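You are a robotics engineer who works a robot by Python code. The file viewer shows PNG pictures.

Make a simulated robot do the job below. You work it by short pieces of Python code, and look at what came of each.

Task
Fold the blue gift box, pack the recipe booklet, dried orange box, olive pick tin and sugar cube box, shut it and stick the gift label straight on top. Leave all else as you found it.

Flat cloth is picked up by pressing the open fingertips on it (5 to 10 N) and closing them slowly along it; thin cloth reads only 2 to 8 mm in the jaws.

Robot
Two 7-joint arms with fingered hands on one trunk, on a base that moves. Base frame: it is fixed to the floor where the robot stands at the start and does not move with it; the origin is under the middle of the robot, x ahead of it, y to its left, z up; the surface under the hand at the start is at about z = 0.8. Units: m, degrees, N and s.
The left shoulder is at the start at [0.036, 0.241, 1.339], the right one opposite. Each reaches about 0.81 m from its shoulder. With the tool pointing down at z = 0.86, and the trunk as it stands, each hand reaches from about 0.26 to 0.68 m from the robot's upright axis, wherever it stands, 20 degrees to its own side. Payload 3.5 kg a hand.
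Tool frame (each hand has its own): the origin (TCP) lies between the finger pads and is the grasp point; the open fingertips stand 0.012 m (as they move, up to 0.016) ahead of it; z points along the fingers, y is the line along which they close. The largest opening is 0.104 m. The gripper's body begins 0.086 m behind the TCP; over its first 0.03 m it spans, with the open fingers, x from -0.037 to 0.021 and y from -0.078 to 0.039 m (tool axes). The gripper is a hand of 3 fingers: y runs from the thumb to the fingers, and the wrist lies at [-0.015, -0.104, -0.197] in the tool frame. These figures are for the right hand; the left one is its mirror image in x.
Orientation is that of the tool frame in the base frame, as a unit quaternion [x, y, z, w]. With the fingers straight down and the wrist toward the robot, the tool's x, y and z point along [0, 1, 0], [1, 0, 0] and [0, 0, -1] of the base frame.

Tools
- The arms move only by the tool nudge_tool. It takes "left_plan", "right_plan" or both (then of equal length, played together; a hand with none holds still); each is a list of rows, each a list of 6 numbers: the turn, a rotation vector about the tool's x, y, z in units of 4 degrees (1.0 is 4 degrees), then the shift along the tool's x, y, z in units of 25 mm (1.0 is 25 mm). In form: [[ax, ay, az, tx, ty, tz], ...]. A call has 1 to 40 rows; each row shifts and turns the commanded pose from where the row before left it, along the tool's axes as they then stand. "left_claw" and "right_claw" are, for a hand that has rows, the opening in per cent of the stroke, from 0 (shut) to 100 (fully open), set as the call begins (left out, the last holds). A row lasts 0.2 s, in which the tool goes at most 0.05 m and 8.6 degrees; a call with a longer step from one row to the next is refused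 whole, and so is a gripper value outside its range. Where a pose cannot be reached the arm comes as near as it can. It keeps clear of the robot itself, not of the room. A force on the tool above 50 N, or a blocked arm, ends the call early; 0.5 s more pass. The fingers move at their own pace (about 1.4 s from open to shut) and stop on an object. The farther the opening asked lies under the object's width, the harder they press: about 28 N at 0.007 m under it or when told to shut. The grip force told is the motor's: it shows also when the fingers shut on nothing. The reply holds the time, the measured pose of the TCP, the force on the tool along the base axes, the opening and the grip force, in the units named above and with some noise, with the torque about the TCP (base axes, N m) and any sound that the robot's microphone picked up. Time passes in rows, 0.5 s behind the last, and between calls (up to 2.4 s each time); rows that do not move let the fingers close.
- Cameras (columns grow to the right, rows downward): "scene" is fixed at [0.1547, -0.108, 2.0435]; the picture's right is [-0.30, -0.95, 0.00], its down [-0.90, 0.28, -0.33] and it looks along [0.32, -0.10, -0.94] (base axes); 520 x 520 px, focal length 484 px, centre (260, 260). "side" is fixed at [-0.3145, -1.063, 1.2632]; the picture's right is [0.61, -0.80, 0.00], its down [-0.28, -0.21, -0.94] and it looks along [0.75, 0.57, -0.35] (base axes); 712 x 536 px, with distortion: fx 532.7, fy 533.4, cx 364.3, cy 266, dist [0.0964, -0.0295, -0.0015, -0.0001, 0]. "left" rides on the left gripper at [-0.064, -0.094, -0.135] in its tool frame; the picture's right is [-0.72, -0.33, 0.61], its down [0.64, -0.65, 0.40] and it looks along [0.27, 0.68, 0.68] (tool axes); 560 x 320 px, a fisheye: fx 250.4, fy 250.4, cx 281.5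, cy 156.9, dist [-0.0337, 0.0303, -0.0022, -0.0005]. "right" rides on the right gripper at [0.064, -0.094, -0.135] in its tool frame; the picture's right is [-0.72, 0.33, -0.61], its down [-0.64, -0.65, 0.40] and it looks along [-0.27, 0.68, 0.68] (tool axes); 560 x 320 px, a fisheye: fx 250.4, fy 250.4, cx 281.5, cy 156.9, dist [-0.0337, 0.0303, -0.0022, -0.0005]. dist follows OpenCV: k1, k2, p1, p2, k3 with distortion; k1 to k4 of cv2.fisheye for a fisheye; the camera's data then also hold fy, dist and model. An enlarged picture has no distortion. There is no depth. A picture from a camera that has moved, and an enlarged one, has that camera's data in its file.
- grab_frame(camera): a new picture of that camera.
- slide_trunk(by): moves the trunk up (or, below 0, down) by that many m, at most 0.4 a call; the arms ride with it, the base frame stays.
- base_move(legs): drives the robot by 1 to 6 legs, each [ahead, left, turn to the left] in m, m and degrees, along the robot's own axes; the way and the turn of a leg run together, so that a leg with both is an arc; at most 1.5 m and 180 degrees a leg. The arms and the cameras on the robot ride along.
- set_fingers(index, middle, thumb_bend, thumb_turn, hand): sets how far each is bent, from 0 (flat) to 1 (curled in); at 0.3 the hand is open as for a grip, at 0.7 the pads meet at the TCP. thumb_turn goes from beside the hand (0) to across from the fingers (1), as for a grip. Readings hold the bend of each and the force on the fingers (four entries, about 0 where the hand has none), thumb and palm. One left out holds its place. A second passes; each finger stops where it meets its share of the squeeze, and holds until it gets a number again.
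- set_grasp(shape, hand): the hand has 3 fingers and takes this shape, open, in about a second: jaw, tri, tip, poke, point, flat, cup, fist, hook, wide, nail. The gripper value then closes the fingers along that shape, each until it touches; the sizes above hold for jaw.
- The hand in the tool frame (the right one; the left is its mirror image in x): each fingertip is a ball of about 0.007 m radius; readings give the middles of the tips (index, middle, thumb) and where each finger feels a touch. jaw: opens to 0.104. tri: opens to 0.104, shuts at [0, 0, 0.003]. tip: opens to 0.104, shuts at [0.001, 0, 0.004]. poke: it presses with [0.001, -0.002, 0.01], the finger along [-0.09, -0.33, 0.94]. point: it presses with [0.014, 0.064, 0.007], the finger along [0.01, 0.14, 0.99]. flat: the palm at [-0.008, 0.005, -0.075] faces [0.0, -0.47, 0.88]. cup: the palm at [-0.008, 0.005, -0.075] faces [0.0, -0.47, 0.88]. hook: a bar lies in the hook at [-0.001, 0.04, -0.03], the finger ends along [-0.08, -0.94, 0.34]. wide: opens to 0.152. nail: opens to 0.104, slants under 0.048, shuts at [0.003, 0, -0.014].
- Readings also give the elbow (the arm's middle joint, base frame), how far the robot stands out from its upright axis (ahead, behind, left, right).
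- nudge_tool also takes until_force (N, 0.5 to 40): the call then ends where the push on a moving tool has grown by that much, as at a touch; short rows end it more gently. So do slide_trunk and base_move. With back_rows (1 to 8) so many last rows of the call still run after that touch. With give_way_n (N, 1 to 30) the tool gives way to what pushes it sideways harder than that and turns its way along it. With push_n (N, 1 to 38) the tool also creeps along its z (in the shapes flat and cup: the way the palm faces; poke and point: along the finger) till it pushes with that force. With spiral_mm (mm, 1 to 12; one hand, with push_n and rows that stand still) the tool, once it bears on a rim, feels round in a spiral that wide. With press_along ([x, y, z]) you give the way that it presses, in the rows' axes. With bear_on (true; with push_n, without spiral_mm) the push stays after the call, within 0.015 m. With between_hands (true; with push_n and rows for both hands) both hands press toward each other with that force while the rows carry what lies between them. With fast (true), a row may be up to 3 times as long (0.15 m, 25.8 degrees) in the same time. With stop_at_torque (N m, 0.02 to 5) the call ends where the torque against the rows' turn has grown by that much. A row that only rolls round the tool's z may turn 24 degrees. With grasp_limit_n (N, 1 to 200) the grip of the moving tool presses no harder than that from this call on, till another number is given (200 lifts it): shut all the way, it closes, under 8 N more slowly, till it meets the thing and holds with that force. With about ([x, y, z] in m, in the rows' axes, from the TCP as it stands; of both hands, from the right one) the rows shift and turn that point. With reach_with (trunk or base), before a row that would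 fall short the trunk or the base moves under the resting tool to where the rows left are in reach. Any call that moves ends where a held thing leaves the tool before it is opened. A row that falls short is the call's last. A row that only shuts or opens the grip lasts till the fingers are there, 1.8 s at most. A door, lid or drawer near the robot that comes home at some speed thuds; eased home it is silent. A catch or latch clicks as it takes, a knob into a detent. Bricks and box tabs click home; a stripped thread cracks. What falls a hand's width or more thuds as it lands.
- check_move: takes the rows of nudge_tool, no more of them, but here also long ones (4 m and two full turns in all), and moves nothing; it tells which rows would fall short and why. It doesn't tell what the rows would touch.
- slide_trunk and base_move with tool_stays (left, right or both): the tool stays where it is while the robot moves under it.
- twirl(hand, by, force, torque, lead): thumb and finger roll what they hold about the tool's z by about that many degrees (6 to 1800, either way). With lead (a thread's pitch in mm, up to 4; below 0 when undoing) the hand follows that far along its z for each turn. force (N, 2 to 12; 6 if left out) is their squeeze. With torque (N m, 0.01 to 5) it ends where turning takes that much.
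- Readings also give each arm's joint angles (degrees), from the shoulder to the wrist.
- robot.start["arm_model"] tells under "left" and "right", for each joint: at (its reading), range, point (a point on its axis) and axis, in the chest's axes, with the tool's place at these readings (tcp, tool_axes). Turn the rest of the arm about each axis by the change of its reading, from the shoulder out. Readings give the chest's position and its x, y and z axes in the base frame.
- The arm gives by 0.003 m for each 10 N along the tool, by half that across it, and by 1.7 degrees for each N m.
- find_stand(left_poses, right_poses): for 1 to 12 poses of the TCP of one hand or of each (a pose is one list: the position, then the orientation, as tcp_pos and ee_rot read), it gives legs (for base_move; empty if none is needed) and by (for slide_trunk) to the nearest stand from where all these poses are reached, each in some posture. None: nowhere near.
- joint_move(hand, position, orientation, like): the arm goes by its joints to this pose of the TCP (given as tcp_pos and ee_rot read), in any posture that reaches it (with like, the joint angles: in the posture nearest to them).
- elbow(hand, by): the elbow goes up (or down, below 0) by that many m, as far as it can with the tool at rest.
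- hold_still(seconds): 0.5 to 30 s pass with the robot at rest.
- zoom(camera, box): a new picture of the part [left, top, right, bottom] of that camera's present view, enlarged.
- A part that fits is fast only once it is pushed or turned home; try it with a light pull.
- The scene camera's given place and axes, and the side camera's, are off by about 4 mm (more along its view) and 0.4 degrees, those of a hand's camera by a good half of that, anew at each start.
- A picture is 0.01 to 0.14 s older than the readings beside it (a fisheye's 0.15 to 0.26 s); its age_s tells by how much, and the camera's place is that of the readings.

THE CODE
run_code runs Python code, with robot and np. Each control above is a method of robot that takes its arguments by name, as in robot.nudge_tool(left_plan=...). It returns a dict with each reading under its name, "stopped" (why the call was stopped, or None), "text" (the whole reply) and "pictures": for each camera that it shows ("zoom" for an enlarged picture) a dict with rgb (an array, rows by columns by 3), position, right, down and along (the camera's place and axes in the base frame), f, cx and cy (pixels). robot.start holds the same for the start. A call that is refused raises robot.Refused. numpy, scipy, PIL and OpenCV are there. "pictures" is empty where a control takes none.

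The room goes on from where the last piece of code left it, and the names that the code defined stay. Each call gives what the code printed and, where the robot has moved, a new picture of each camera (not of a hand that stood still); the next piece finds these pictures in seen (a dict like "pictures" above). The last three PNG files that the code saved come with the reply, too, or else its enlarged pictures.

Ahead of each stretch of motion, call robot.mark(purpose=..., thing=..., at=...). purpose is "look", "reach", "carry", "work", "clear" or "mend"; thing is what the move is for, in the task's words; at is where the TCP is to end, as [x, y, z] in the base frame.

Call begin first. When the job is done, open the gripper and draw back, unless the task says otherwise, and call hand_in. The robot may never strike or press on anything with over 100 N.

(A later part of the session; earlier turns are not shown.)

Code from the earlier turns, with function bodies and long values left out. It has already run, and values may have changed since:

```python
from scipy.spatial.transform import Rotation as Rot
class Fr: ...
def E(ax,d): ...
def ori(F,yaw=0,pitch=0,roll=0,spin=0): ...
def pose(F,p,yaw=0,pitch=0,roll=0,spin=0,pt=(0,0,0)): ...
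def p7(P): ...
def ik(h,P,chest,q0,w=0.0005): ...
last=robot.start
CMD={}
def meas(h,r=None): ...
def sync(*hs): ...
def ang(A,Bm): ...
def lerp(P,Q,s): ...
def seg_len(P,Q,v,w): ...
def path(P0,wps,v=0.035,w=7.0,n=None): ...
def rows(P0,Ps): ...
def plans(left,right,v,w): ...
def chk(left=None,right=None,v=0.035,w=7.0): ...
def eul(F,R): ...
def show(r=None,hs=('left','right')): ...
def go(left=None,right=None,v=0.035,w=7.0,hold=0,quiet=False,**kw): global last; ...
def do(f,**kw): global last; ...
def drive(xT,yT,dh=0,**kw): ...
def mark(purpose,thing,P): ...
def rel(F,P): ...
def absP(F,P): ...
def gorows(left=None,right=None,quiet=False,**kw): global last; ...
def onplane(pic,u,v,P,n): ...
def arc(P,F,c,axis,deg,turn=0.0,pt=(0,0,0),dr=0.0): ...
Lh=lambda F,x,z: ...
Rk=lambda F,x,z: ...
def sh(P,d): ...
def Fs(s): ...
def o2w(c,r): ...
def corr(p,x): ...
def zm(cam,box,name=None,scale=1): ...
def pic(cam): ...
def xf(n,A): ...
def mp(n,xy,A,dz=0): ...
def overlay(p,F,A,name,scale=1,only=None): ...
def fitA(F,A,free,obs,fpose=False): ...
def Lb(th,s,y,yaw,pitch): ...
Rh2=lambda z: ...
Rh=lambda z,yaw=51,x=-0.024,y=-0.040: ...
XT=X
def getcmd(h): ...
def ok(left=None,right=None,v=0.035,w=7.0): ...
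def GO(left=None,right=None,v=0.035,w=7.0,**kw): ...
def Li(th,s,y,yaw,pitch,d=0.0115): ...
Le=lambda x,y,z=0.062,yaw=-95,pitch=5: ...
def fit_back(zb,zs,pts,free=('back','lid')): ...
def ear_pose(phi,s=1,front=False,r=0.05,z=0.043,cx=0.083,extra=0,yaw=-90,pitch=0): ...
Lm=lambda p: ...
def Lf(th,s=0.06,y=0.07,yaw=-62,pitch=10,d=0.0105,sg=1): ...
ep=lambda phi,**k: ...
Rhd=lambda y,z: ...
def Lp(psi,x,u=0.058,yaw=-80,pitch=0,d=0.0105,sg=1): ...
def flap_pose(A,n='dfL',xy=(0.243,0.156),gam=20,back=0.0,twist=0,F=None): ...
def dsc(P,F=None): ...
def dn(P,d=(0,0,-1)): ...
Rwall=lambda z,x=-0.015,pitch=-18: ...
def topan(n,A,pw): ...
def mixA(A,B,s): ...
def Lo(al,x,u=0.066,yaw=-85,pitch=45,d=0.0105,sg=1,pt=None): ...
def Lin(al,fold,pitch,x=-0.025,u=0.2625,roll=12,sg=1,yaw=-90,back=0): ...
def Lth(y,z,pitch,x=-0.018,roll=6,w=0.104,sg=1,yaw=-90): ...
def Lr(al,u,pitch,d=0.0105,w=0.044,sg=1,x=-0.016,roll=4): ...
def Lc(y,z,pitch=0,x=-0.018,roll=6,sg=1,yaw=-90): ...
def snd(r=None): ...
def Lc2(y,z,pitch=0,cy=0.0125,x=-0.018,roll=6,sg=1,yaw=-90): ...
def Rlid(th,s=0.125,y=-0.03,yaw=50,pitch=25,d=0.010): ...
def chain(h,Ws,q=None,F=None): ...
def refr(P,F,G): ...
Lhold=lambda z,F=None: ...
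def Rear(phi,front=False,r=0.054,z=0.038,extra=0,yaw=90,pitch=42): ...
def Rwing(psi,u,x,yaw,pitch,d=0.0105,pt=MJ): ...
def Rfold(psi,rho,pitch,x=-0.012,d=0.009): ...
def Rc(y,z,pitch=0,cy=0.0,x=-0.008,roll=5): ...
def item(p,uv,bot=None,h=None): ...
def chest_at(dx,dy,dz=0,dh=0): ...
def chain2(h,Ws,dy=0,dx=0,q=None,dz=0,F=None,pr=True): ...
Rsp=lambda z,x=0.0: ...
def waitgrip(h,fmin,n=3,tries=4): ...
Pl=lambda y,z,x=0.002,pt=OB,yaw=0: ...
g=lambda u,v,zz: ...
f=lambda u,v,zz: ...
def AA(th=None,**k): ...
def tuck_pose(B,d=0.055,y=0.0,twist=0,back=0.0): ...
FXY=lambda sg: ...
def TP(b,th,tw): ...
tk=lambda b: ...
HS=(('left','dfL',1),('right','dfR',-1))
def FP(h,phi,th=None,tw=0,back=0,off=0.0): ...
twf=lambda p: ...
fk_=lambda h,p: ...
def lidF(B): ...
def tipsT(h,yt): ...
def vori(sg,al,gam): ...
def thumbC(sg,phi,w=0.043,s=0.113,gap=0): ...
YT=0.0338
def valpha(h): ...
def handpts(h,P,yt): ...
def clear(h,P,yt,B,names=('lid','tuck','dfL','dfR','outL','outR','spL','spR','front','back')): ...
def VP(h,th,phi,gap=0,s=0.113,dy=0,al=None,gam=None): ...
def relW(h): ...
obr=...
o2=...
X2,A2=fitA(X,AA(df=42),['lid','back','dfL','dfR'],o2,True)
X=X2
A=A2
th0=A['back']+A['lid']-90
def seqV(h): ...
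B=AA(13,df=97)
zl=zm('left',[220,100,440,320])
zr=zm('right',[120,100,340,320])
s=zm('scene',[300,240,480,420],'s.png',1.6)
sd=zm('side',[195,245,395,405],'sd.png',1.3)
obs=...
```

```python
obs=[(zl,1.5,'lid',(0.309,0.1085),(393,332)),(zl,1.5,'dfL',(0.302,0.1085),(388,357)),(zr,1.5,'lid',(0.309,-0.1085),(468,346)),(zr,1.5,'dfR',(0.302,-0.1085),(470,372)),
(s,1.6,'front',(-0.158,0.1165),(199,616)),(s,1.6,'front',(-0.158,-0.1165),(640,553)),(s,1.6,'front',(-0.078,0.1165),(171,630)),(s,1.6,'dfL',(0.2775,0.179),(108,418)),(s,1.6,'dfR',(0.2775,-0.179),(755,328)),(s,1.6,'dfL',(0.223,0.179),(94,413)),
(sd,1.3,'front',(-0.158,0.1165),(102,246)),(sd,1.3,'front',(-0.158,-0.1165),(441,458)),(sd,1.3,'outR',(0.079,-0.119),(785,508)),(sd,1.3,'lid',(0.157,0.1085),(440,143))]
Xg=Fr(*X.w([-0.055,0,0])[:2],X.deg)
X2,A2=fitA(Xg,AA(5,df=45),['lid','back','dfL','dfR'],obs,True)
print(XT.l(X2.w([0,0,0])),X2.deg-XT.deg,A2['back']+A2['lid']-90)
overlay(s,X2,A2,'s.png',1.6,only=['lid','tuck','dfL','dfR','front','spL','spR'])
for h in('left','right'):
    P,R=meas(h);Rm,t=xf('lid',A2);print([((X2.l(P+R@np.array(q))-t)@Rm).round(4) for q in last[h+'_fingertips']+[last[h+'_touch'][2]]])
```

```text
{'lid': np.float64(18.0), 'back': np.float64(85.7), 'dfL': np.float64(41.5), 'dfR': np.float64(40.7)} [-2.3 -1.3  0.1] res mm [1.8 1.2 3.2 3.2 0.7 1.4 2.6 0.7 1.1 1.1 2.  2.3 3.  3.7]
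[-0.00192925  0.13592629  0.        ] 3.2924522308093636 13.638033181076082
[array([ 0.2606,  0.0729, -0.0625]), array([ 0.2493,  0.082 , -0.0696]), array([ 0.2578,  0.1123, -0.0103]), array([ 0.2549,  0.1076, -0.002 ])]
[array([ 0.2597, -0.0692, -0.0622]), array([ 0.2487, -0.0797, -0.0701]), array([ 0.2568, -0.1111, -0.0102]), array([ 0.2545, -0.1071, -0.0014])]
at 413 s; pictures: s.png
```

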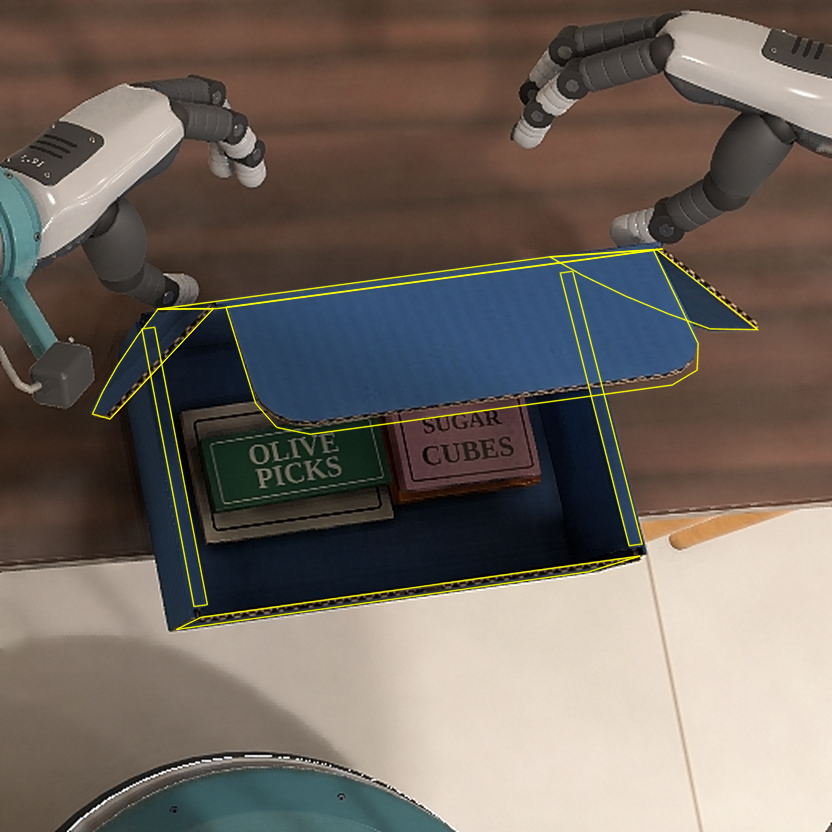

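```python
X=X2;FR=X;A=A2;A['tuck']=51;A['back']=87.0;A['lid']=16.6
def PP(h,th,phi,gam,tilt,back=0,s=0.107,w=0.047,F=None,dz=0):
    F=F or X;_,n,sg=HS[0 if h=='left' else 1];B=AA(th,df=phi)
    Rm,t=xf(n,B);e1,e2,e3=Rm[:,0],sg*Rm[:,1],Rm[:,2];g=np.radians(gam)
    z=-np.cos(g)*e2-np.sin(g)*e1;y=-e3;R=np.array([np.cross(y,z),y,z]).T@E('x',tilt)
    return F.w(mp(n,(0.157+s,sg*(0.1085+w)),B,-0.0015)-R[:,2]*(back+0.003)+[0,0,dz]),F.R@R
Xn=Fr(*XT.w([0.115,0.14,0])[:2],X.deg)
Xk=X
for gam in(35,45,55,65):
  for tilt in (24,):
    X=Xn
    P=PP('left',50,99,gam,tilt);wr=X.l(P[0]+P[1]@[0.015,-0.104,-0.197]);cam=X.l(P[0]+P[1]@[-0.064,-0.094,-0.135])
    print(gam,tilt,'wrist',wr.round(3),'cam',cam.round(3),clear('left',P,0.0075,AA(50,df=99)),'open',clear('left',P,0.02,AA(50,df=92)))
    X=Xk
    Ws=[PP('left',-8,41,gam,5),PP('left',-8,41,gam,5,F=Xn),PP('left',-8,70,gam,15,F=Xn),PP('left',-8,99,gam,tilt,F=Xn),PP('left',20,99,gam,tilt,F=Xn),PP('left',50,99,gam,tilt,F=Xn)]
    chain('left',Ws,F=XT,q=np.array([45,55,-52,115,50,-50,95.]))
X=Xk
```

```text
35 24 wrist [-0.24   0.059  0.045] cam [-0.201  0.058  0.138] {'dfL': (-8, 34), 'outL': (7, 21), 'spL': (5, 19), 'front': (1, 40)} open {'dfL': (4, 15), 'outL': (11, 18), 'spL': (9, 17), 'front': (2, 40)}
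[0.056 0.286 0.193] [ 37.  62. -58. 144.  10. -72. 139.] 0.003 0.3 [[-0.22, 0.61, 0.31], [-0.11, 0.35, 0.32]]
[0.173 0.291 0.193] [ 49.  52. -57. 121.  22. -64. 128.] 0.0 0.0 [[-0.17, 0.58, 0.3], [0.0, 0.36, 0.32]]
[0.16  0.27  0.195] [ 49.  38. -58. 124.  10. -94. 145.] 0.0 0.0 [[-0.13, 0.52, 0.26], [-0.02, 0.28, 0.33]]
[0.158 0.246 0.195] [  41.   14.  -50.  115.  -13. -115.  145.] 0.0 0.0 [[-0.13, 0.41, 0.2], [-0.01, 0.19, 0.34]]
[0.108 0.243 0.166] [ 25.  21. -65. 117. -49. -98. 167.] 0.0 0.0 [[-0.21, 0.44, 0.17], [-0.1, 0.19, 0.21]]
[0.077 0.241 0.113] [ -8.   3. -37. 108. -90. -58. 172.] 0.028 18.2 [[-0.36, 0.36, 0.14], [-0.14, 0.19, 0.13]]
45 24 wrist [-0.25   0.063  0.083] cam [-0.196  0.062  0.168] {'dfL': (-7, 33), 'outL': (9, 21), 'spL': (6, 19), 'front': (12, 40)} open {'dfL': (3, 15), 'outL': (11, 17), 'spL': (9, 16), 'front': (13, 40)}
[0.056 0.286 0.193] [ 38.  55. -50. 143.  22. -86. 127.] 0.0 0.0 [[-0.2, 0.59, 0.29], [-0.09, 0.34, 0.35]]
[0.173 0.29  0.193] [ 49.  45. -50. 118.  29. -77. 114.] 0.0 0.0 [[-0.15, 0.56, 0.28], [0.02, 0.34, 0.35]]
[0.16  0.27  0.195] [  50.   32.  -51.  119.   18. -103.  135.] 0.0 0.0 [[-0.12, 0.5, 0.26], [0.01, 0.27, 0.36]]
[0.158 0.246 0.196] [  68.   25.  -72.  111.   28. -115.  171.] 0.0 0.0 [[-0.06, 0.46, 0.31], [0.02, 0.2, 0.36]]
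[0.108 0.243 0.167] [  40.   26.  -74.  122.  -27. -111.  172.] 0.0 0.0 [[-0.15, 0.46, 0.21], [-0.09, 0.19, 0.25]]
[0.076 0.241 0.114] [-12.  -3. -30. 109. -90. -49. 172.] 0.0155 10.3 [[-0.39, 0.33, 0.14], [-0.14, 0.19, 0.13]]
55 24 wrist [-0.253  0.067  0.122] cam [-0.185  0.067  0.196] {'dfL': (-7, 33), 'outL': (11, 19), 'spL': (8, 19)} open {'dfL': (3, 15), 'outL': (10, 16), 'spL': (8, 15)}
[0.057 0.286 0.194] [ 51.  51. -56. 140.  32. -97. 124.] 0.0 0.0 [[-0.16, 0.58, 0.3], [-0.07, 0.32, 0.37]]
[0.174 0.29  0.194] [ 59.  43. -56. 114.  35. -86. 110.] 0.0 0.0 [[-0.12, 0.54, 0.31], [0.04, 0.32, 0.37]]
[0.16  0.27  0.195] [  59.   31.  -55.  113.   30. -108.  134.] 0.0 0.0 [[-0.09, 0.49, 0.29], [0.04, 0.26, 0.38]]
[0.158 0.246 0.196] [  71.   24.  -69.  105.   40. -115.  168.] 0.0 0.0 [[-0.05, 0.46, 0.33], [0.05, 0.2, 0.39]]
[0.108 0.243 0.167] [  46.   26.  -73.  124.  -10. -115.  172.] 0.0 0.0 [[-0.13, 0.46, 0.23], [-0.08, 0.2, 0.28]]
[0.076 0.242 0.114] [-15.  -7. -26. 109. -90. -44. 172.] 0.0033 2.2 [[-0.4, 0.31, 0.15], [-0.14, 0.19, 0.13]]
65 24 wrist [-0.249  0.072  0.16 ] cam [-0.169  0.071  0.222] {'tuck': (12, 42), 'dfL': (-7, 33), 'outL': (13, 18), 'spL': (9, 16)} open {'tuck': (11, 42), 'dfL': (3, 15), 'outL': (9, 15), 'spL': (6, 15)}
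[0.057 0.286 0.194] [  60.   46.  -61.  135.   40. -105.  121.] 0.0 0.0 [[-0.12, 0.56, 0.31], [-0.05, 0.3, 0.39]]
[0.174 0.29  0.194] [ 67.  39. -61. 108.  41. -94. 106.] 0.0 0.0 [[-0.09, 0.52, 0.33], [0.07, 0.3, 0.39]]
[0.161 0.27  0.196] [  66.   29.  -59.  104.   40. -112.  131.] 0.0 0.0 [[-0.07, 0.48, 0.31], [0.07, 0.25, 0.4]]
[0.159 0.246 0.196] [  74.   23.  -68.   97.   50. -115.  164.] 0.0 0.0 [[-0.04, 0.45, 0.34], [0.08, 0.21, 0.4]]
[0.109 0.243 0.167] [  51.   28.  -69.  124.    6. -115.  172.] 0.0025 1.1 [[-0.11, 0.47, 0.25], [-0.05, 0.21, 0.31]]
[0.077 0.242 0.115] [  8.  20. -56. 114. -59. -83. 172.] 0.0 0.0 [[-0.29, 0.43, 0.15], [-0.14, 0.2, 0.16]]
at 413 s; pictures: none, as the robot has not moved
```

```python
FT={'left':np.array([0.0,0.106,-0.019]),'right':np.array([0.0,0.106,-0.019])}
fT=np.array([0,0.883,0.469]);nT=np.array([0,-0.469,0.883])
def FH(h,p,el,c,F=None,roll=0):
    F=F or X;sg=1 if h=='left' else -1;e,c=np.radians([el,c])
    f=np.array([np.cos(e)*np.cos(c),-sg*np.sin(c),-np.sin(e)*np.cos(c)]);n=np.array([-np.cos(e)*np.sin(c),-sg*np.cos(c),np.sin(e)*np.sin(c)])
    R=Rot.from_rotvec(f*np.radians(roll*sg)).as_matrix()@np.array([np.cross(f,n),f,n]).T@np.array([np.cross(fT,nT),fT,nT])
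    return F.w(np.array(p)*[1,sg,1]-R@FT[h]),F.R@R
def lidpt(th,s,y,ew):
    Rm,o=lidF(AA(th));return o+Rm@[s,y,ew]
for dxb,xb in[(0,0.15),(-0.08,0.09)]:
  Xn=Fr(*XT.w([xb,0.14,0])[:2],X.deg)
  for h in('left','right'):
    print(h,dxb,xb)
    Ws=[FH(h,[-0.0,0.21,0.13],75,35),FH(h,[-0.02,0.129,0.045],70,30),FH(h,[-0.02,0.129,0.045],55,25,F=Xn),FH(h,lidpt(-8,0.095,0.175,0.013),33,11,F=Xn),FH(h,lidpt(-8,0.095,0.112,0.037),33,11,F=Xn),FH(h,lidpt(25,0.095,0.112,0.037),28,14,F=Xn),FH(h,lidpt(55,0.095,0.112,0.037),24,16,F=Xn)]
    chain2(h,Ws,dx=dxb)
```

```text
left 0 0.15
   [-0.041  0.338  0.234] [ 39.  95. -64. 124. 152. -39.  64.] 0.0 0.0 [[-0.31, 0.66, 0.44], [-0.09, 0.54, 0.31]]
   [-0.065  0.246  0.145] [ 39.  78. -79. 131. 103. -14.  96.] 0.0 0.0 [[-0.26, 0.65, 0.37], [-0.12, 0.44, 0.23]]
   [0.064 0.24  0.131] [ 48.  63. -77. 112.  91. -15. 101.] 0.0 0.0 [[-0.2, 0.61, 0.32], [-0.02, 0.43, 0.22]]
   [0.145 0.266 0.229] [ 38.  60. -48. 119.  44. -30. 132.] 0.0 0.0 [[-0.21, 0.61, 0.3], [-0.0, 0.42, 0.3]]
   [0.125 0.202 0.232] [ 36.  49. -47. 125.  30. -43. 140.] 0.0 0.0 [[-0.19, 0.57, 0.26], [-0.02, 0.35, 0.31]]
   [0.068 0.203 0.197] [ 18.  52. -43. 130.  15. -32. 141.] 0.0 0.0 [[-0.25, 0.58, 0.24], [-0.08, 0.36, 0.25]]
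   [0.038 0.205 0.146] [  4.  49. -39. 124.   5. -18. 138.] 0.0 0.0 [[-0.3, 0.57, 0.22], [-0.11, 0.37, 0.19]]
right 0 0.15
   [-0.018 -0.069  0.234] [ 47.  84. -66. 121. 140. -43.  77.] 0.0 0.0 [[-0.26, -0.42, 0.4], [-0.04, -0.28, 0.31]]
   [-0.052  0.019  0.145] [ 42.  71. -77. 127.  98. -21. 102.] 0.0 0.0 [[-0.23, -0.4, 0.34], [-0.09, -0.18, 0.23]]
   [0.076 0.031 0.131] [ 49.  56. -74. 107.  95. -22.  94.] 0.0 0.0 [[-0.17, -0.36, 0.3], [0.01, -0.16, 0.22]]
   [0.159 0.014 0.229] [ 45.  53. -53. 114.  51. -32. 123.] 0.0 0.0 [[-0.17, -0.35, 0.29], [0.03, -0.15, 0.3]]
   [0.132 0.076 0.232] [ 41.  43. -51. 120.  35. -43. 133.] 0.0 0.0 [[-0.16, -0.31, 0.25], [0.0, -0.09, 0.31]]
   [0.076 0.068 0.197] [ 26.  47. -49. 126.  23. -32. 133.] 0.0 0.0 [[-0.22, -0.33, 0.24], [-0.05, -0.11, 0.25]]
   [0.046 0.062 0.146] [ 14.  47. -47. 121.  15. -18. 130.] 0.0 0.0 [[-0.26, -0.33, 0.22], [-0.08, -0.12, 0.19]]
left -0.08 0.09
   [-0.041  0.338  0.234] [ 43.  80. -56. 109. 140. -48.  79.] 0.0 0.0 [[-0.34, 0.65, 0.38], [-0.09, 0.54, 0.31]]
   [-0.065  0.246  0.145] [ 41.  69. -69. 117. 110. -26.  95.] 0.0 0.0 [[-0.31, 0.63, 0.33], [-0.12, 0.44, 0.23]]
   [0.004 0.24  0.131] [ 45.  60. -70. 108.  95. -20.  96.] 0.0 0.0 [[-0.28, 0.6, 0.31], [-0.08, 0.43, 0.22]]
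   [0.085 0.266 0.229] [ 40.  57. -47. 115.  49. -31. 126.] 0.0 0.0 [[-0.28, 0.6, 0.29], [-0.06, 0.42, 0.3]]
   [0.065 0.202 0.232] [ 37.  46. -46. 121.  34. -43. 135.] 0.0 0.0 [[-0.26, 0.56, 0.26], [-0.08, 0.35, 0.31]]
   [0.008 0.203 0.197] [ 20.  50. -42. 126.  21. -32. 136.] 0.0 0.0 [[-0.32, 0.57, 0.24], [-0.14, 0.36, 0.25]]
   [-0.022  0.205  0.146] [  8.  47. -40. 121.  11. -18. 132.] 0.0 0.0 [[-0.37, 0.56, 0.22], [-0.17, 0.37, 0.19]]
right -0.08 0.09
   [-0.018 -0.069  0.234] [ 52.  70. -61. 104. 134. -53.  83.] 0.0 0.0 [[-0.29, -0.4, 0.36], [-0.04, -0.28, 0.31]]
   [-0.052  0.019  0.145] [ 48.  61. -72. 112. 110. -31.  94.] 0.0 0.0 [[-0.27, -0.38, 0.32], [-0.09, -0.18, 0.23]]
   [0.016 0.031 0.131] [ 50.  53. -73. 103. 100. -24.  90.] 0.0 0.0 [[-0.24, -0.35, 0.3], [-0.05, -0.16, 0.22]]
   [0.099 0.014 0.229] [ 48.  50. -53. 109.  55. -32. 118.] 0.0 0.0 [[-0.24, -0.34, 0.29], [-0.03, -0.15, 0.3]]
   [0.072 0.076 0.232] [ 43.  41. -51. 115.  38. -42. 129.] 0.0 0.0 [[-0.23, -0.31, 0.26], [-0.06, -0.09, 0.31]]
   [0.016 0.068 0.197] [ 29.  46. -49. 122.  28. -31. 129.] 0.0 0.0 [[-0.29, -0.33, 0.24], [-0.11, -0.11, 0.25]]
   [-0.014  0.062  0.146] [ 18.  46. -48. 117.  20. -17. 125.] 0.0 0.0 [[-0.32, -0.33, 0.22], [-0.14, -0.12, 0.19]]
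at 413 s; pictures: none, as the robot has not moved
```

```python
def sideW(h):
    sg=1 if h=='left' else -1;c0=CMD[h];pre=FH(h,[-0.02,0.185,0.075],68,30)
    a=sh(c0,X.R@[0.03,sg*0.02,0.004]);b=(c0[0]+X.R@[0.04,sg*0.085,0.012],lerp(c0,pre,0.15)[1])
    m=(X.w([0.05,sg*0.225,0.21]),lerp(c0,pre,0.55)[1])
    return [(a,0.012),b,m,pre]
WW={h:sideW(h) for h in('left','right')}
for P in path(CMD['left'],WW['left'],0.035,7.5): print(X.l(P[0]).round(3),clear('left',P,YT,AA(-10,df=41)),clear('left',P,YT,AA(13,df=41)))
chain('left',WW['left'],F=XT);chain('right',WW['right'],F=XT)
print(ok(left=WW['left'],right=WW['right'],w=7.5))
```

```text
[0.107 0.101 0.191] {'lid': (16, 30), 'dfL': (-9, 34)} {'lid': (13, 30), 'dfL': (12, 30)}
[0.117 0.108 0.192] {'lid': (13, 30), 'dfL': (-7, 30)} {}
[0.126 0.114 0.194] {'lid': (15, 30), 'dfL': (3, 30)} {}
[0.132 0.139 0.197] {'dfL': (20, 30)} {}
[0.136 0.168 0.201] {} {}
[0.129 0.185 0.203] {} {}
[0.114 0.192 0.204] {} {}
[0.099 0.2   0.205] {} {}
[0.085 0.207 0.207] {} {}
[0.07  0.215 0.208] {} {}
[0.055 0.223 0.21 ] {} {}
[0.039 0.219 0.206] {} {}
[0.022 0.211 0.201] {} {}
[0.006 0.203 0.196] {} {}
[-0.011  0.195  0.19 ] {} {'dfL': (17, 0)}
[-0.027  0.186  0.185] {} {'dfL': (20, 0)}
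[-0.043  0.178  0.179] {} {}
[-0.06   0.17   0.174] {} {}
[0.119 0.258 0.194] [ 49.  53. -49. 100. 100. -45.   2.] 0.0 0.0 [[-0.17, 0.58, 0.3], [0.07, 0.44, 0.32]]
[0.125 0.324 0.202] [ 48.  57. -45.  92. 112. -52.   4.] 0.0 0.0 [[-0.18, 0.6, 0.32], [0.08, 0.51, 0.32]]
[0.035 0.363 0.21 ] [ 37.  80. -49. 108. 133. -43.  29.] 0.0 0.0 [[-0.26, 0.65, 0.38], [-0.01, 0.56, 0.31]]
[-0.072  0.302  0.174] [ 24.  91. -62. 131. 143. -19.  57.] 0.0 0.0 [[-0.3, 0.66, 0.42], [-0.13, 0.5, 0.26]]
[0.132 0.031 0.194] [ 57.  44. -56.  95. 100. -47.   1.] 0.0 0.0 [[-0.12, -0.32, 0.3], [0.11, -0.15, 0.32]]
[ 0.146 -0.034  0.202] [ 56.  48. -52.  87. 110. -54.   4.] 0.0 0.0 [[-0.13, -0.34, 0.31], [0.12, -0.22, 0.32]]
[ 0.061 -0.086  0.21 ] [ 48.  70. -55. 103. 125. -49.  36.] 0.0 0.0 [[-0.21, -0.4, 0.35], [0.04, -0.28, 0.31]]
[-0.052 -0.037  0.174] [ 38.  82. -70. 128. 124. -25.  77.] 0.0 0.0 [[-0.26, -0.42, 0.38], [-0.09, -0.24, 0.26]]
True
at 413 s; pictures: scene, side
```

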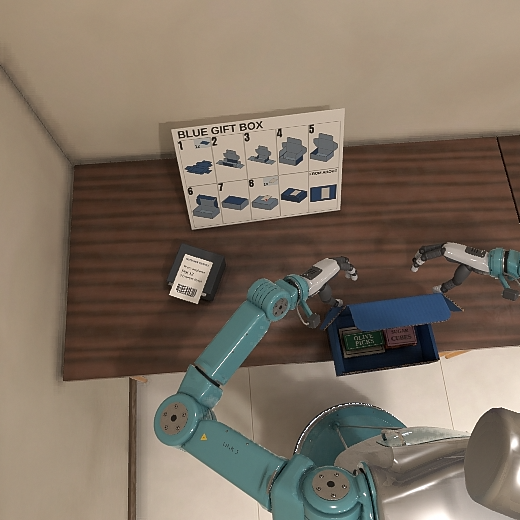

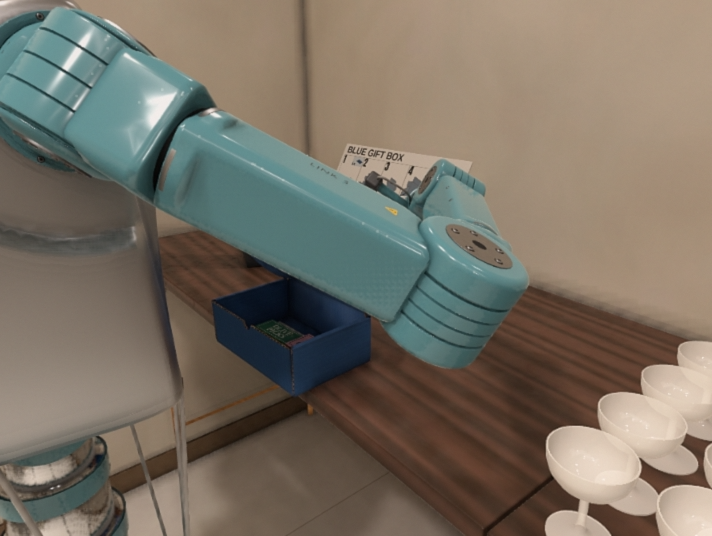

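```python
mark('mend','gift box',WW['left'][-1])
r=GO(left=WW['left'],right=WW['right'],w=7.5)
s=zm('scene',[280,220,480,420],'s.png',1.6)
for h in('left','right'):
    P,R=meas(h);print(clear(h,(P,R),YT,AA(-10,df=41)))
```

```text
t 417.4 stopped: None []
  l p [-0.0596  0.1705  0.1732] ypr [ -5.6 -68.  -95.3] err [ 0.3  0.7 -0.6] F [-0.8  0.1  0. ] w 0.0509 g 0.1 ff [0.0, 0.0, 0.0, 0.1, 0.0, 0.0] q [16, 91, -55, 131, 144, -18, 56]
     tips [[-0.0432, 0.1657, 0.1457], [-0.0578, 0.1659, 0.1388], [-0.072, 0.1682, 0.2041]] []
  r p [-0.0603 -0.1689  0.1738] ypr [  6.1 -68.1  95.6] err [-0.3  0.9 -0. ] F [-0.2  0.7 -0.2] w 0.0508 g 0.1 ff [0.0, 0.0, 0.1, 0.1, 0.1, 0.0] q [32, 82, -64, 128, 123, -26, 77]
     tips [[-0.0431, -0.1624, 0.1461], [-0.0585, -0.164, 0.1389], [-0.073, -0.1668, 0.2048]] []
{}
{}
at 417 s; pictures: scene, right, left, side, s.png
```

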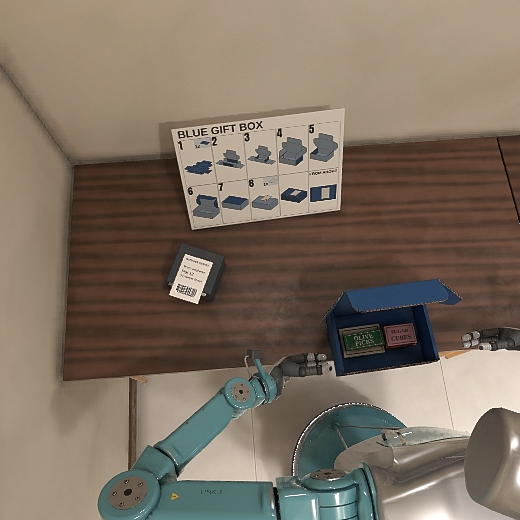

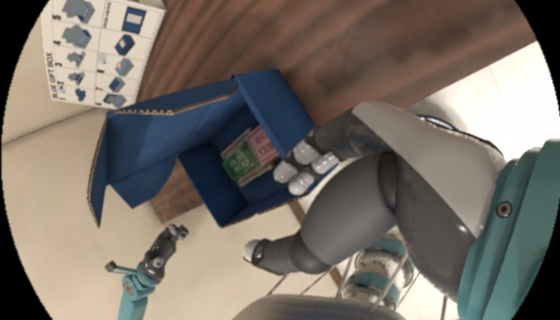

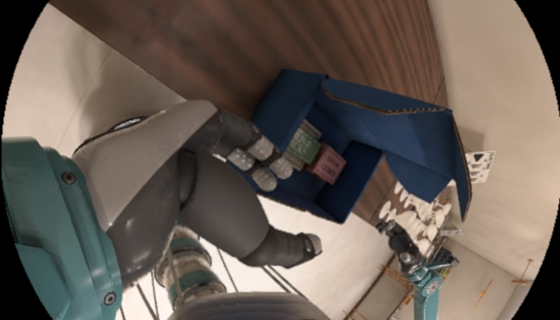

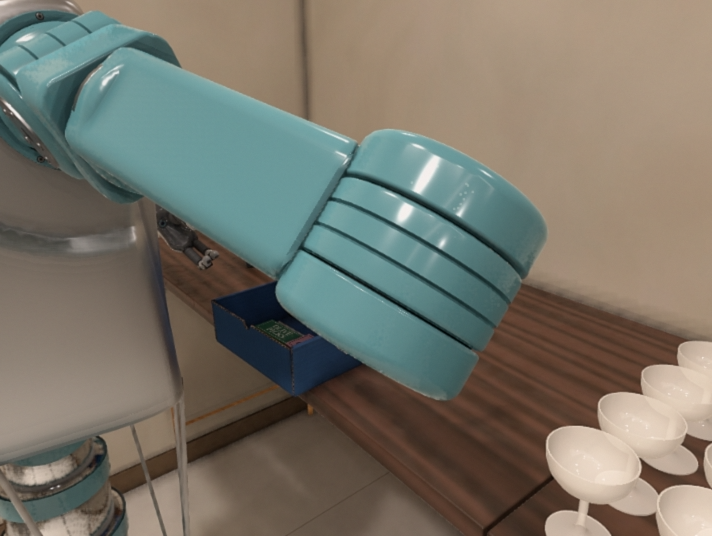

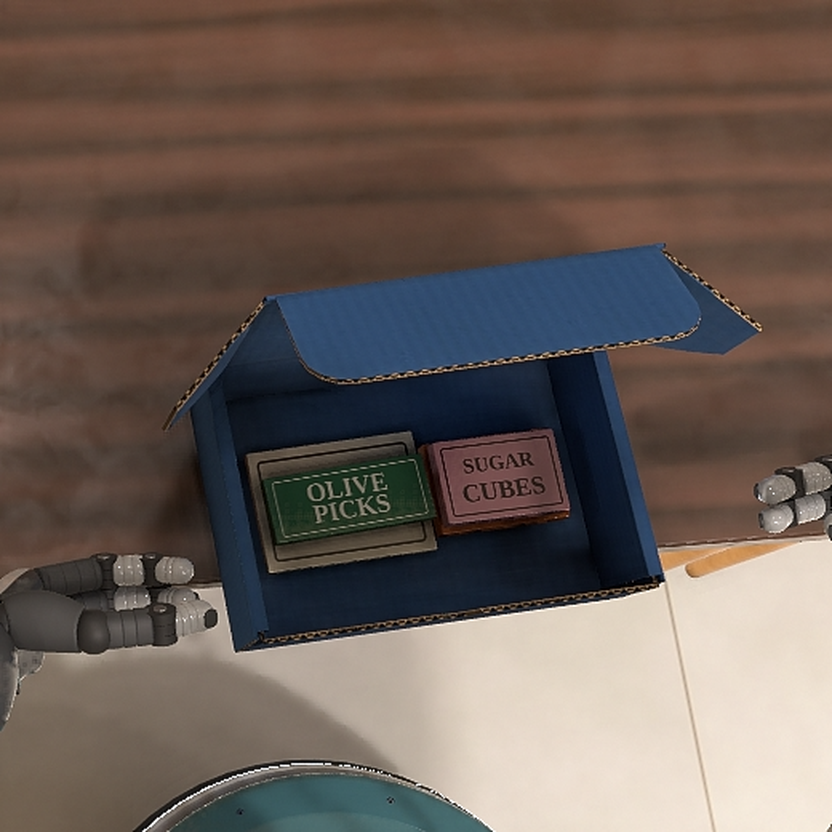

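```python
do(robot.set_grasp,shape='flat',hand='left');do(robot.set_grasp,shape='flat',hand='right')
show()
for h in('left','right'):
    print(last[h+'_fingertips'],[(k,last[k]) for k in last if k.startswith(h) and 'bend' in k]);print(X.l(getcmd(h)[0])-X.l(CMD[h][0]))
s=zm('scene',[240,220,520,500],'s.png',1.6)
zl=zm('left',[120,0,440,320],'l.png',1.5)
zr=zm('right',[120,0,440,320],'r.png',1.5)
```

```text
t 419.2 stopped: None []
  l p [-0.0594  0.1708  0.1732] ypr [ -5.6 -68.  -95.3] err [ 0.5  1.1 -0.6] F [-0.1  0.4  0.7] w 0.0 g 0.1 ff [0.0, 0.0, 0.0, 0.0, 0.0, 0.0] q [16, 91, -55, 131, 144, -19, 56]
     tips [[-0.0119, 0.1924, 0.0874], [-0.0295, 0.1861, 0.0698], [-0.0, 0.2161, 0.1342]] []
  r p [-0.06   -0.169   0.1738] ypr [  5.9 -67.9  95.4] err [-0.1  0.8 -0. ] F [-0.8  0.9 -0.1] w 0.0962 g 0.0 ff [0.0, 0.1, 0.1, 0.0, 0.0, 0.1] q [32, 82, -64, 128, 123, -26, 77]
     tips [[-0.0144, -0.1883, 0.0897], [-0.0313, -0.1786, 0.0767], [0.0043, -0.2114, 0.142]] []
[[-0.012, 0.0965, -0.0251], [0.0109, 0.1064, -0.0192], [-0.0406, 0.0567, -0.0473]] [('left_bend', [0.0, 0.0, 0.7, 0.0])]
[ 1.47378986e-05 -4.55210258e-04  8.46627354e-04]
[[0.0108, 0.0943, -0.023], [-0.0097, 0.1004, -0.0135], [0.0477, 0.0519, -0.0445]] [('right_bend', [0.02, 0.05, 0.34, 0.16])]
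[ 0.00015711  0.00036388 -0.00029363]
at 419 s; pictures: scene, right, left, side, s.png, l.png, r.png
```

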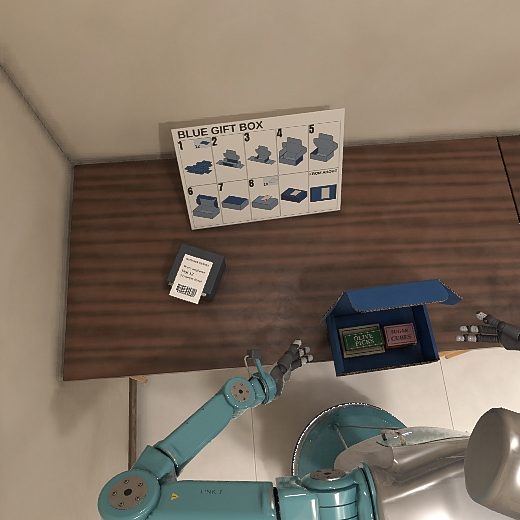

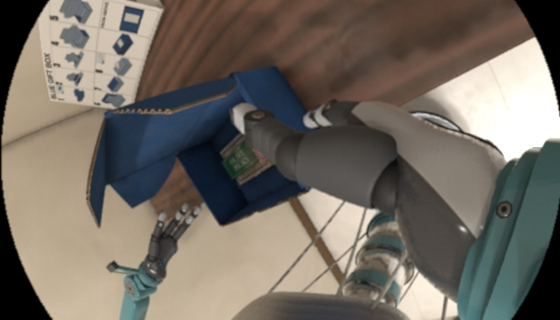

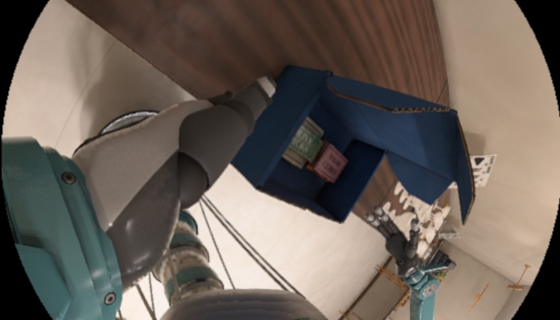

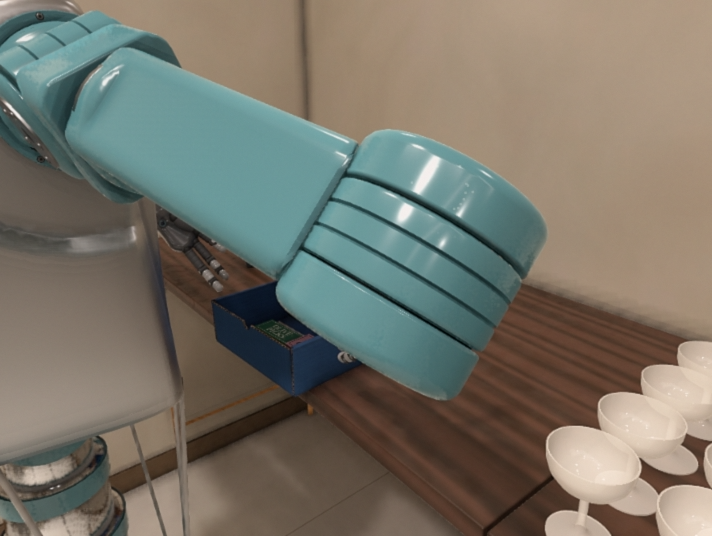

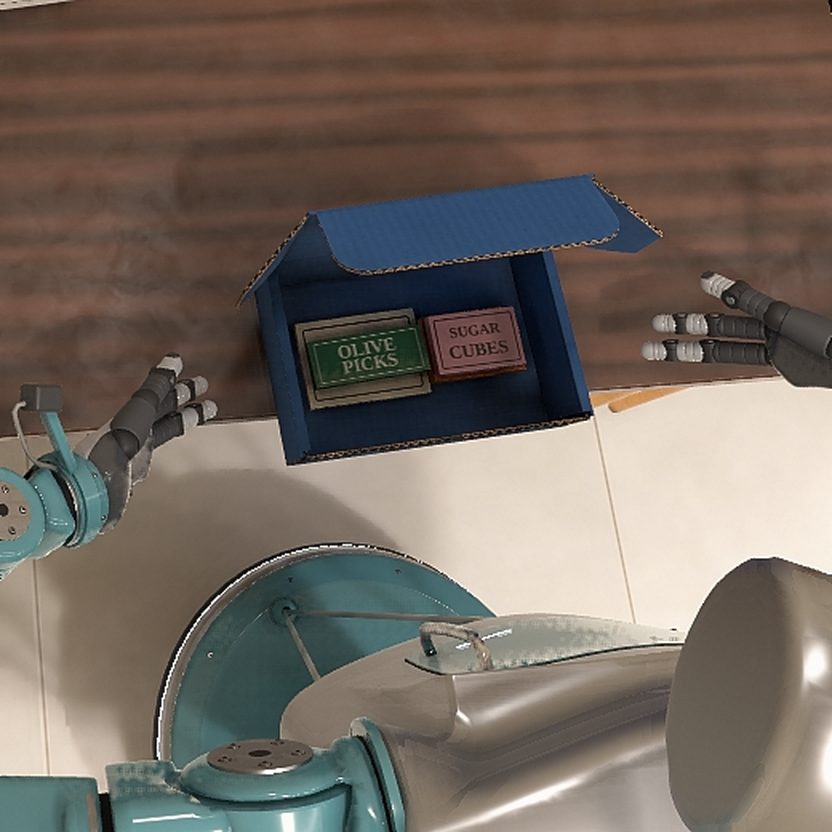

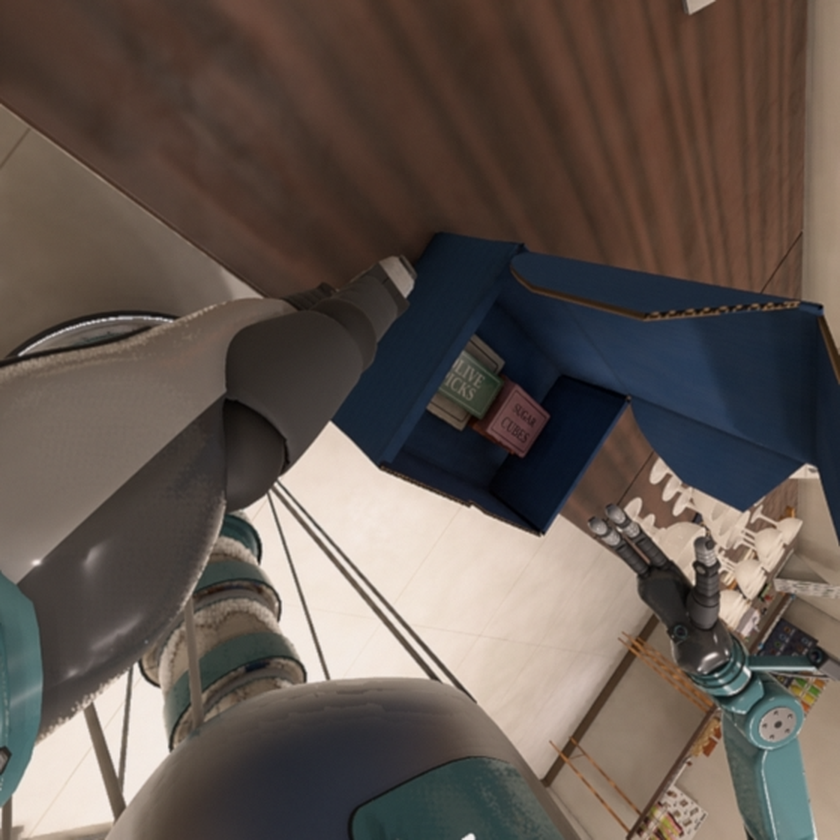

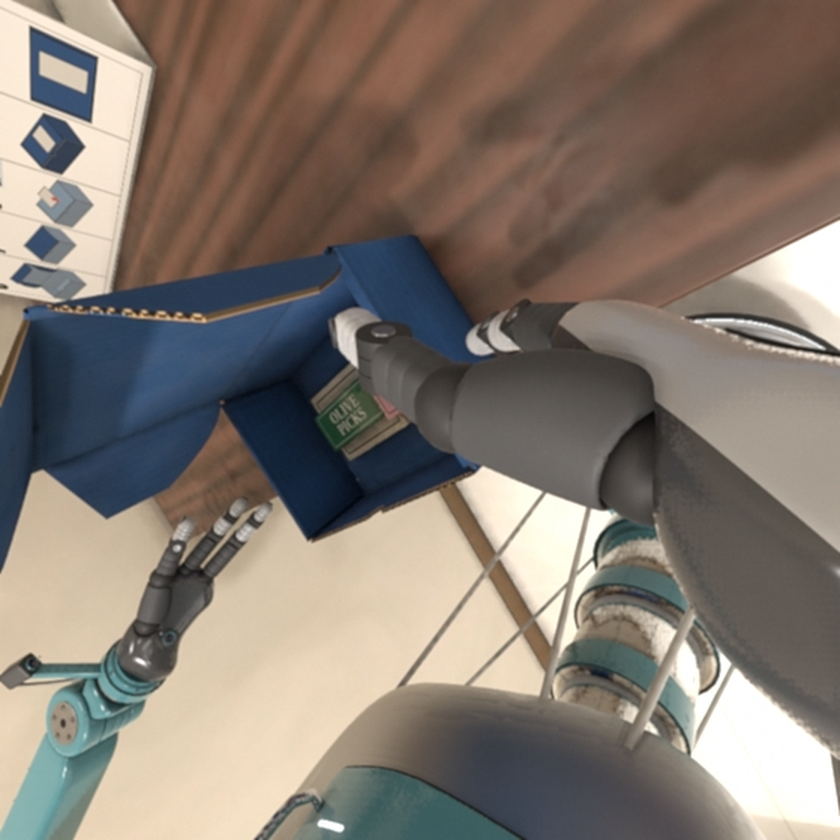

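```python
FT={'left':np.array([0.011,0.1064,-0.0192]),'right':np.array([-0.011,0.1064,-0.0192])}
mark('mend','gift box',FH('left',[-0.022,0.128,0.04],66,24))
r=GO(**{h:[(FH(h,[-0.024,0.143,0.043],66,24),0.025),(FH(h,[-0.022,0.1265,0.04],66,24),0.006)] for h in('left','right')},hold=1)
print(last['right_fingertips'],last['right_bend'])
s=zm('scene',[280,220,480,420],'s.png',1.6)
```

```text
t 421.6 stopped: None []
  l p [-0.0545  0.0985  0.1418] ypr [  9.7 -65.6 -81.2] err [ 0.  -1.5  1.6] F [ 0.4  2.  -0.6] w 0.0 g 0.0 ff [0.0, 1.0, 0.0, 0.0, 0.0, 0.0] q [22, 74, -60, 136, 58, -21, 136]
     tips [[-0.005, 0.1302, 0.0604], [-0.0213, 0.1264, 0.0424], [0.0043, 0.1496, 0.1097]] [('left_touch', [None, [0.0104, 0.1067, -0.0136], None])]
  r p [-0.0549 -0.1011  0.1397] ypr [ -9.3 -65.6  81.5] err [-0.3 -1.2 -0.5] F [-0.2  0.1  0.5] w 0.0962 g 0.0 ff [0.0, 0.0, 0.1, 0.0, 0.0, 0.0] q [39, 68, -74, 132, 65, -24, 130]
     tips [[-0.0049, -0.1317, 0.0589], [-0.0224, -0.1281, 0.0406], [0.0039, -0.1509, 0.1085]] []
[[0.0126, 0.096, -0.0242], [-0.0109, 0.1053, -0.02], [0.0409, 0.0557, -0.0462]] [0.0, 0.0, 0.71, 0.0]
at 422 s; pictures: scene, right, left, side, s.png
```

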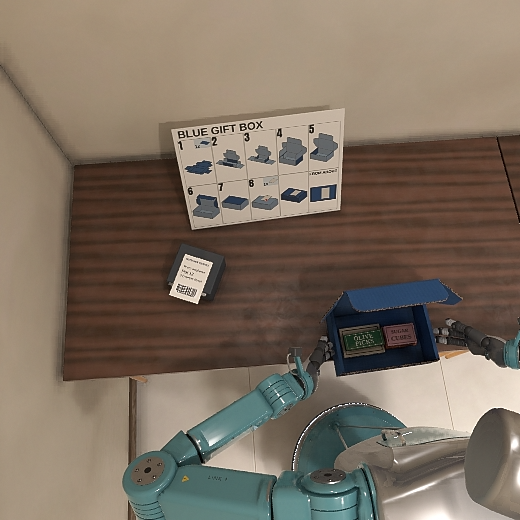

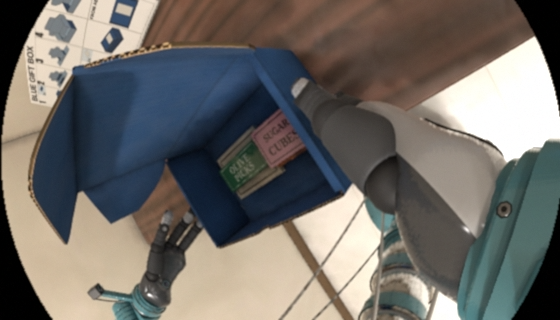

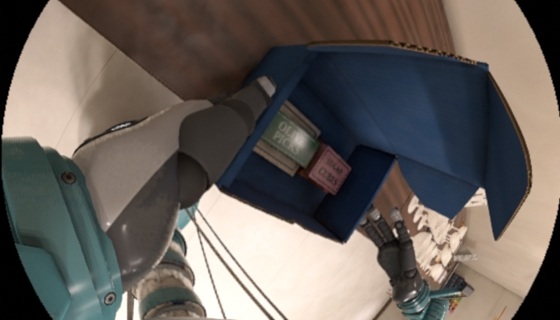

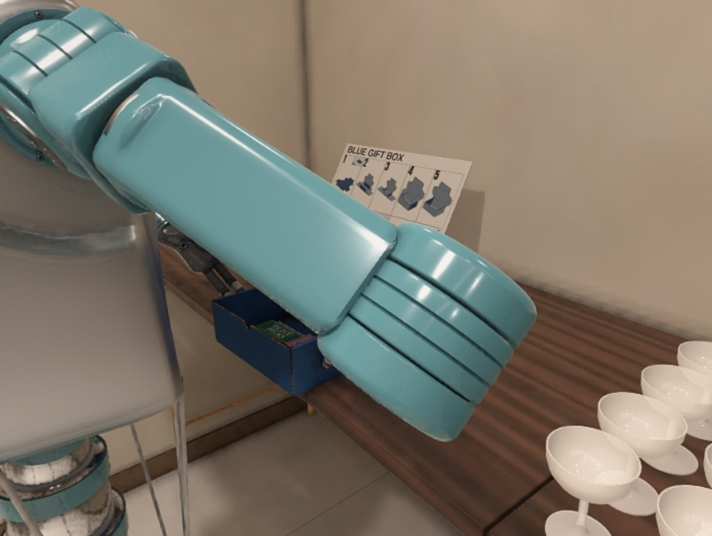

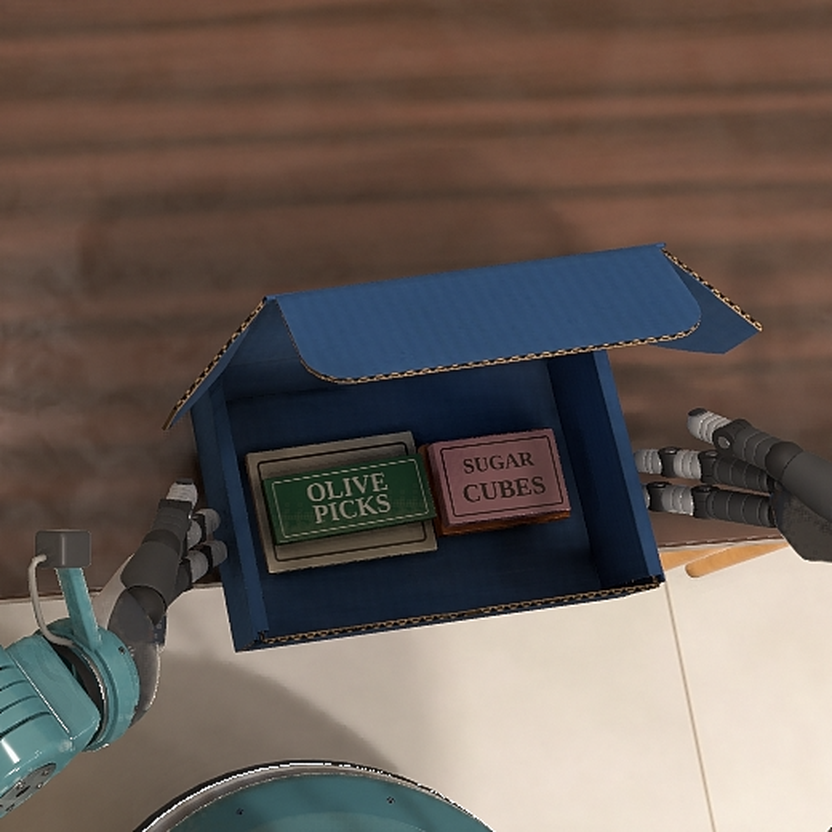

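```python
Xn=Fr(*XT.w([0.112,0.138,0])[:2],X.deg-0.8)
yy={'left':0.1238,'right':0.1225}
mark('mend','gift box',FH('left',[-0.022,0.124,0.04],58,22,F=Xn))
r=GO(**{h:[(FH(h,[-0.022,yy[h],0.04],66,24),0.003),(lerp(FH(h,[-0.022,yy[h],0.04],66,24),FH(h,[-0.022,yy[h],0.04],62,23,F=Xn),0.08),0.006),(FH(h,[-0.022,yy[h],0.04],62,23,F=Xn),0.016)] for h in('left','right')},hold=1)
s=zm('scene',[270,190,470,390],'s.png',1.6)
zl=zm('left',[200,0,520,320],'l.png',1.5)
zr=zm('right',[40,0,360,320],'r.png',1.5)
```

```text
t 423.8 stopped: None []
  l p [0.0546 0.0915 0.1367] ypr [ 10.7 -61.6 -79.8] err [ 0.7 -0.3 -0.6] F [-1.4  2.4  0.5] w 0.0 g 0.1 ff [0.1, 2.2, 0.0, 0.1, 0.0, 0.0] q [36, 62, -60, 117, 78, -29, 117]
     tips [[0.1097, 0.1249, 0.0596], [0.0952, 0.1202, 0.0399], [0.1156, 0.1431, 0.1099]] [('left_touch', [None, [0.0099, 0.1054, -0.013], None])]
  r p [ 0.0523 -0.1006  0.1369] ypr [-11.9 -61.6  80.2] err [ 1.  -2.8 -0.4] F [ 0.7 -3.  -1.1] w 0.0962 g 0.0 ff [0.1, 2.7, 0.0, 0.0, 0.1, 0.0] q [48, 57, -72, 114, 80, -28, 116]
     tips [[0.1068, -0.1343, 0.0604], [0.0906, -0.1307, 0.0408], [0.1118, -0.1525, 0.1109]] [('right_touch', [None, [-0.0111, 0.1065, -0.0132], None])]
at 424 s; pictures: scene, right, left, side, s.png, l.png, r.png
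```

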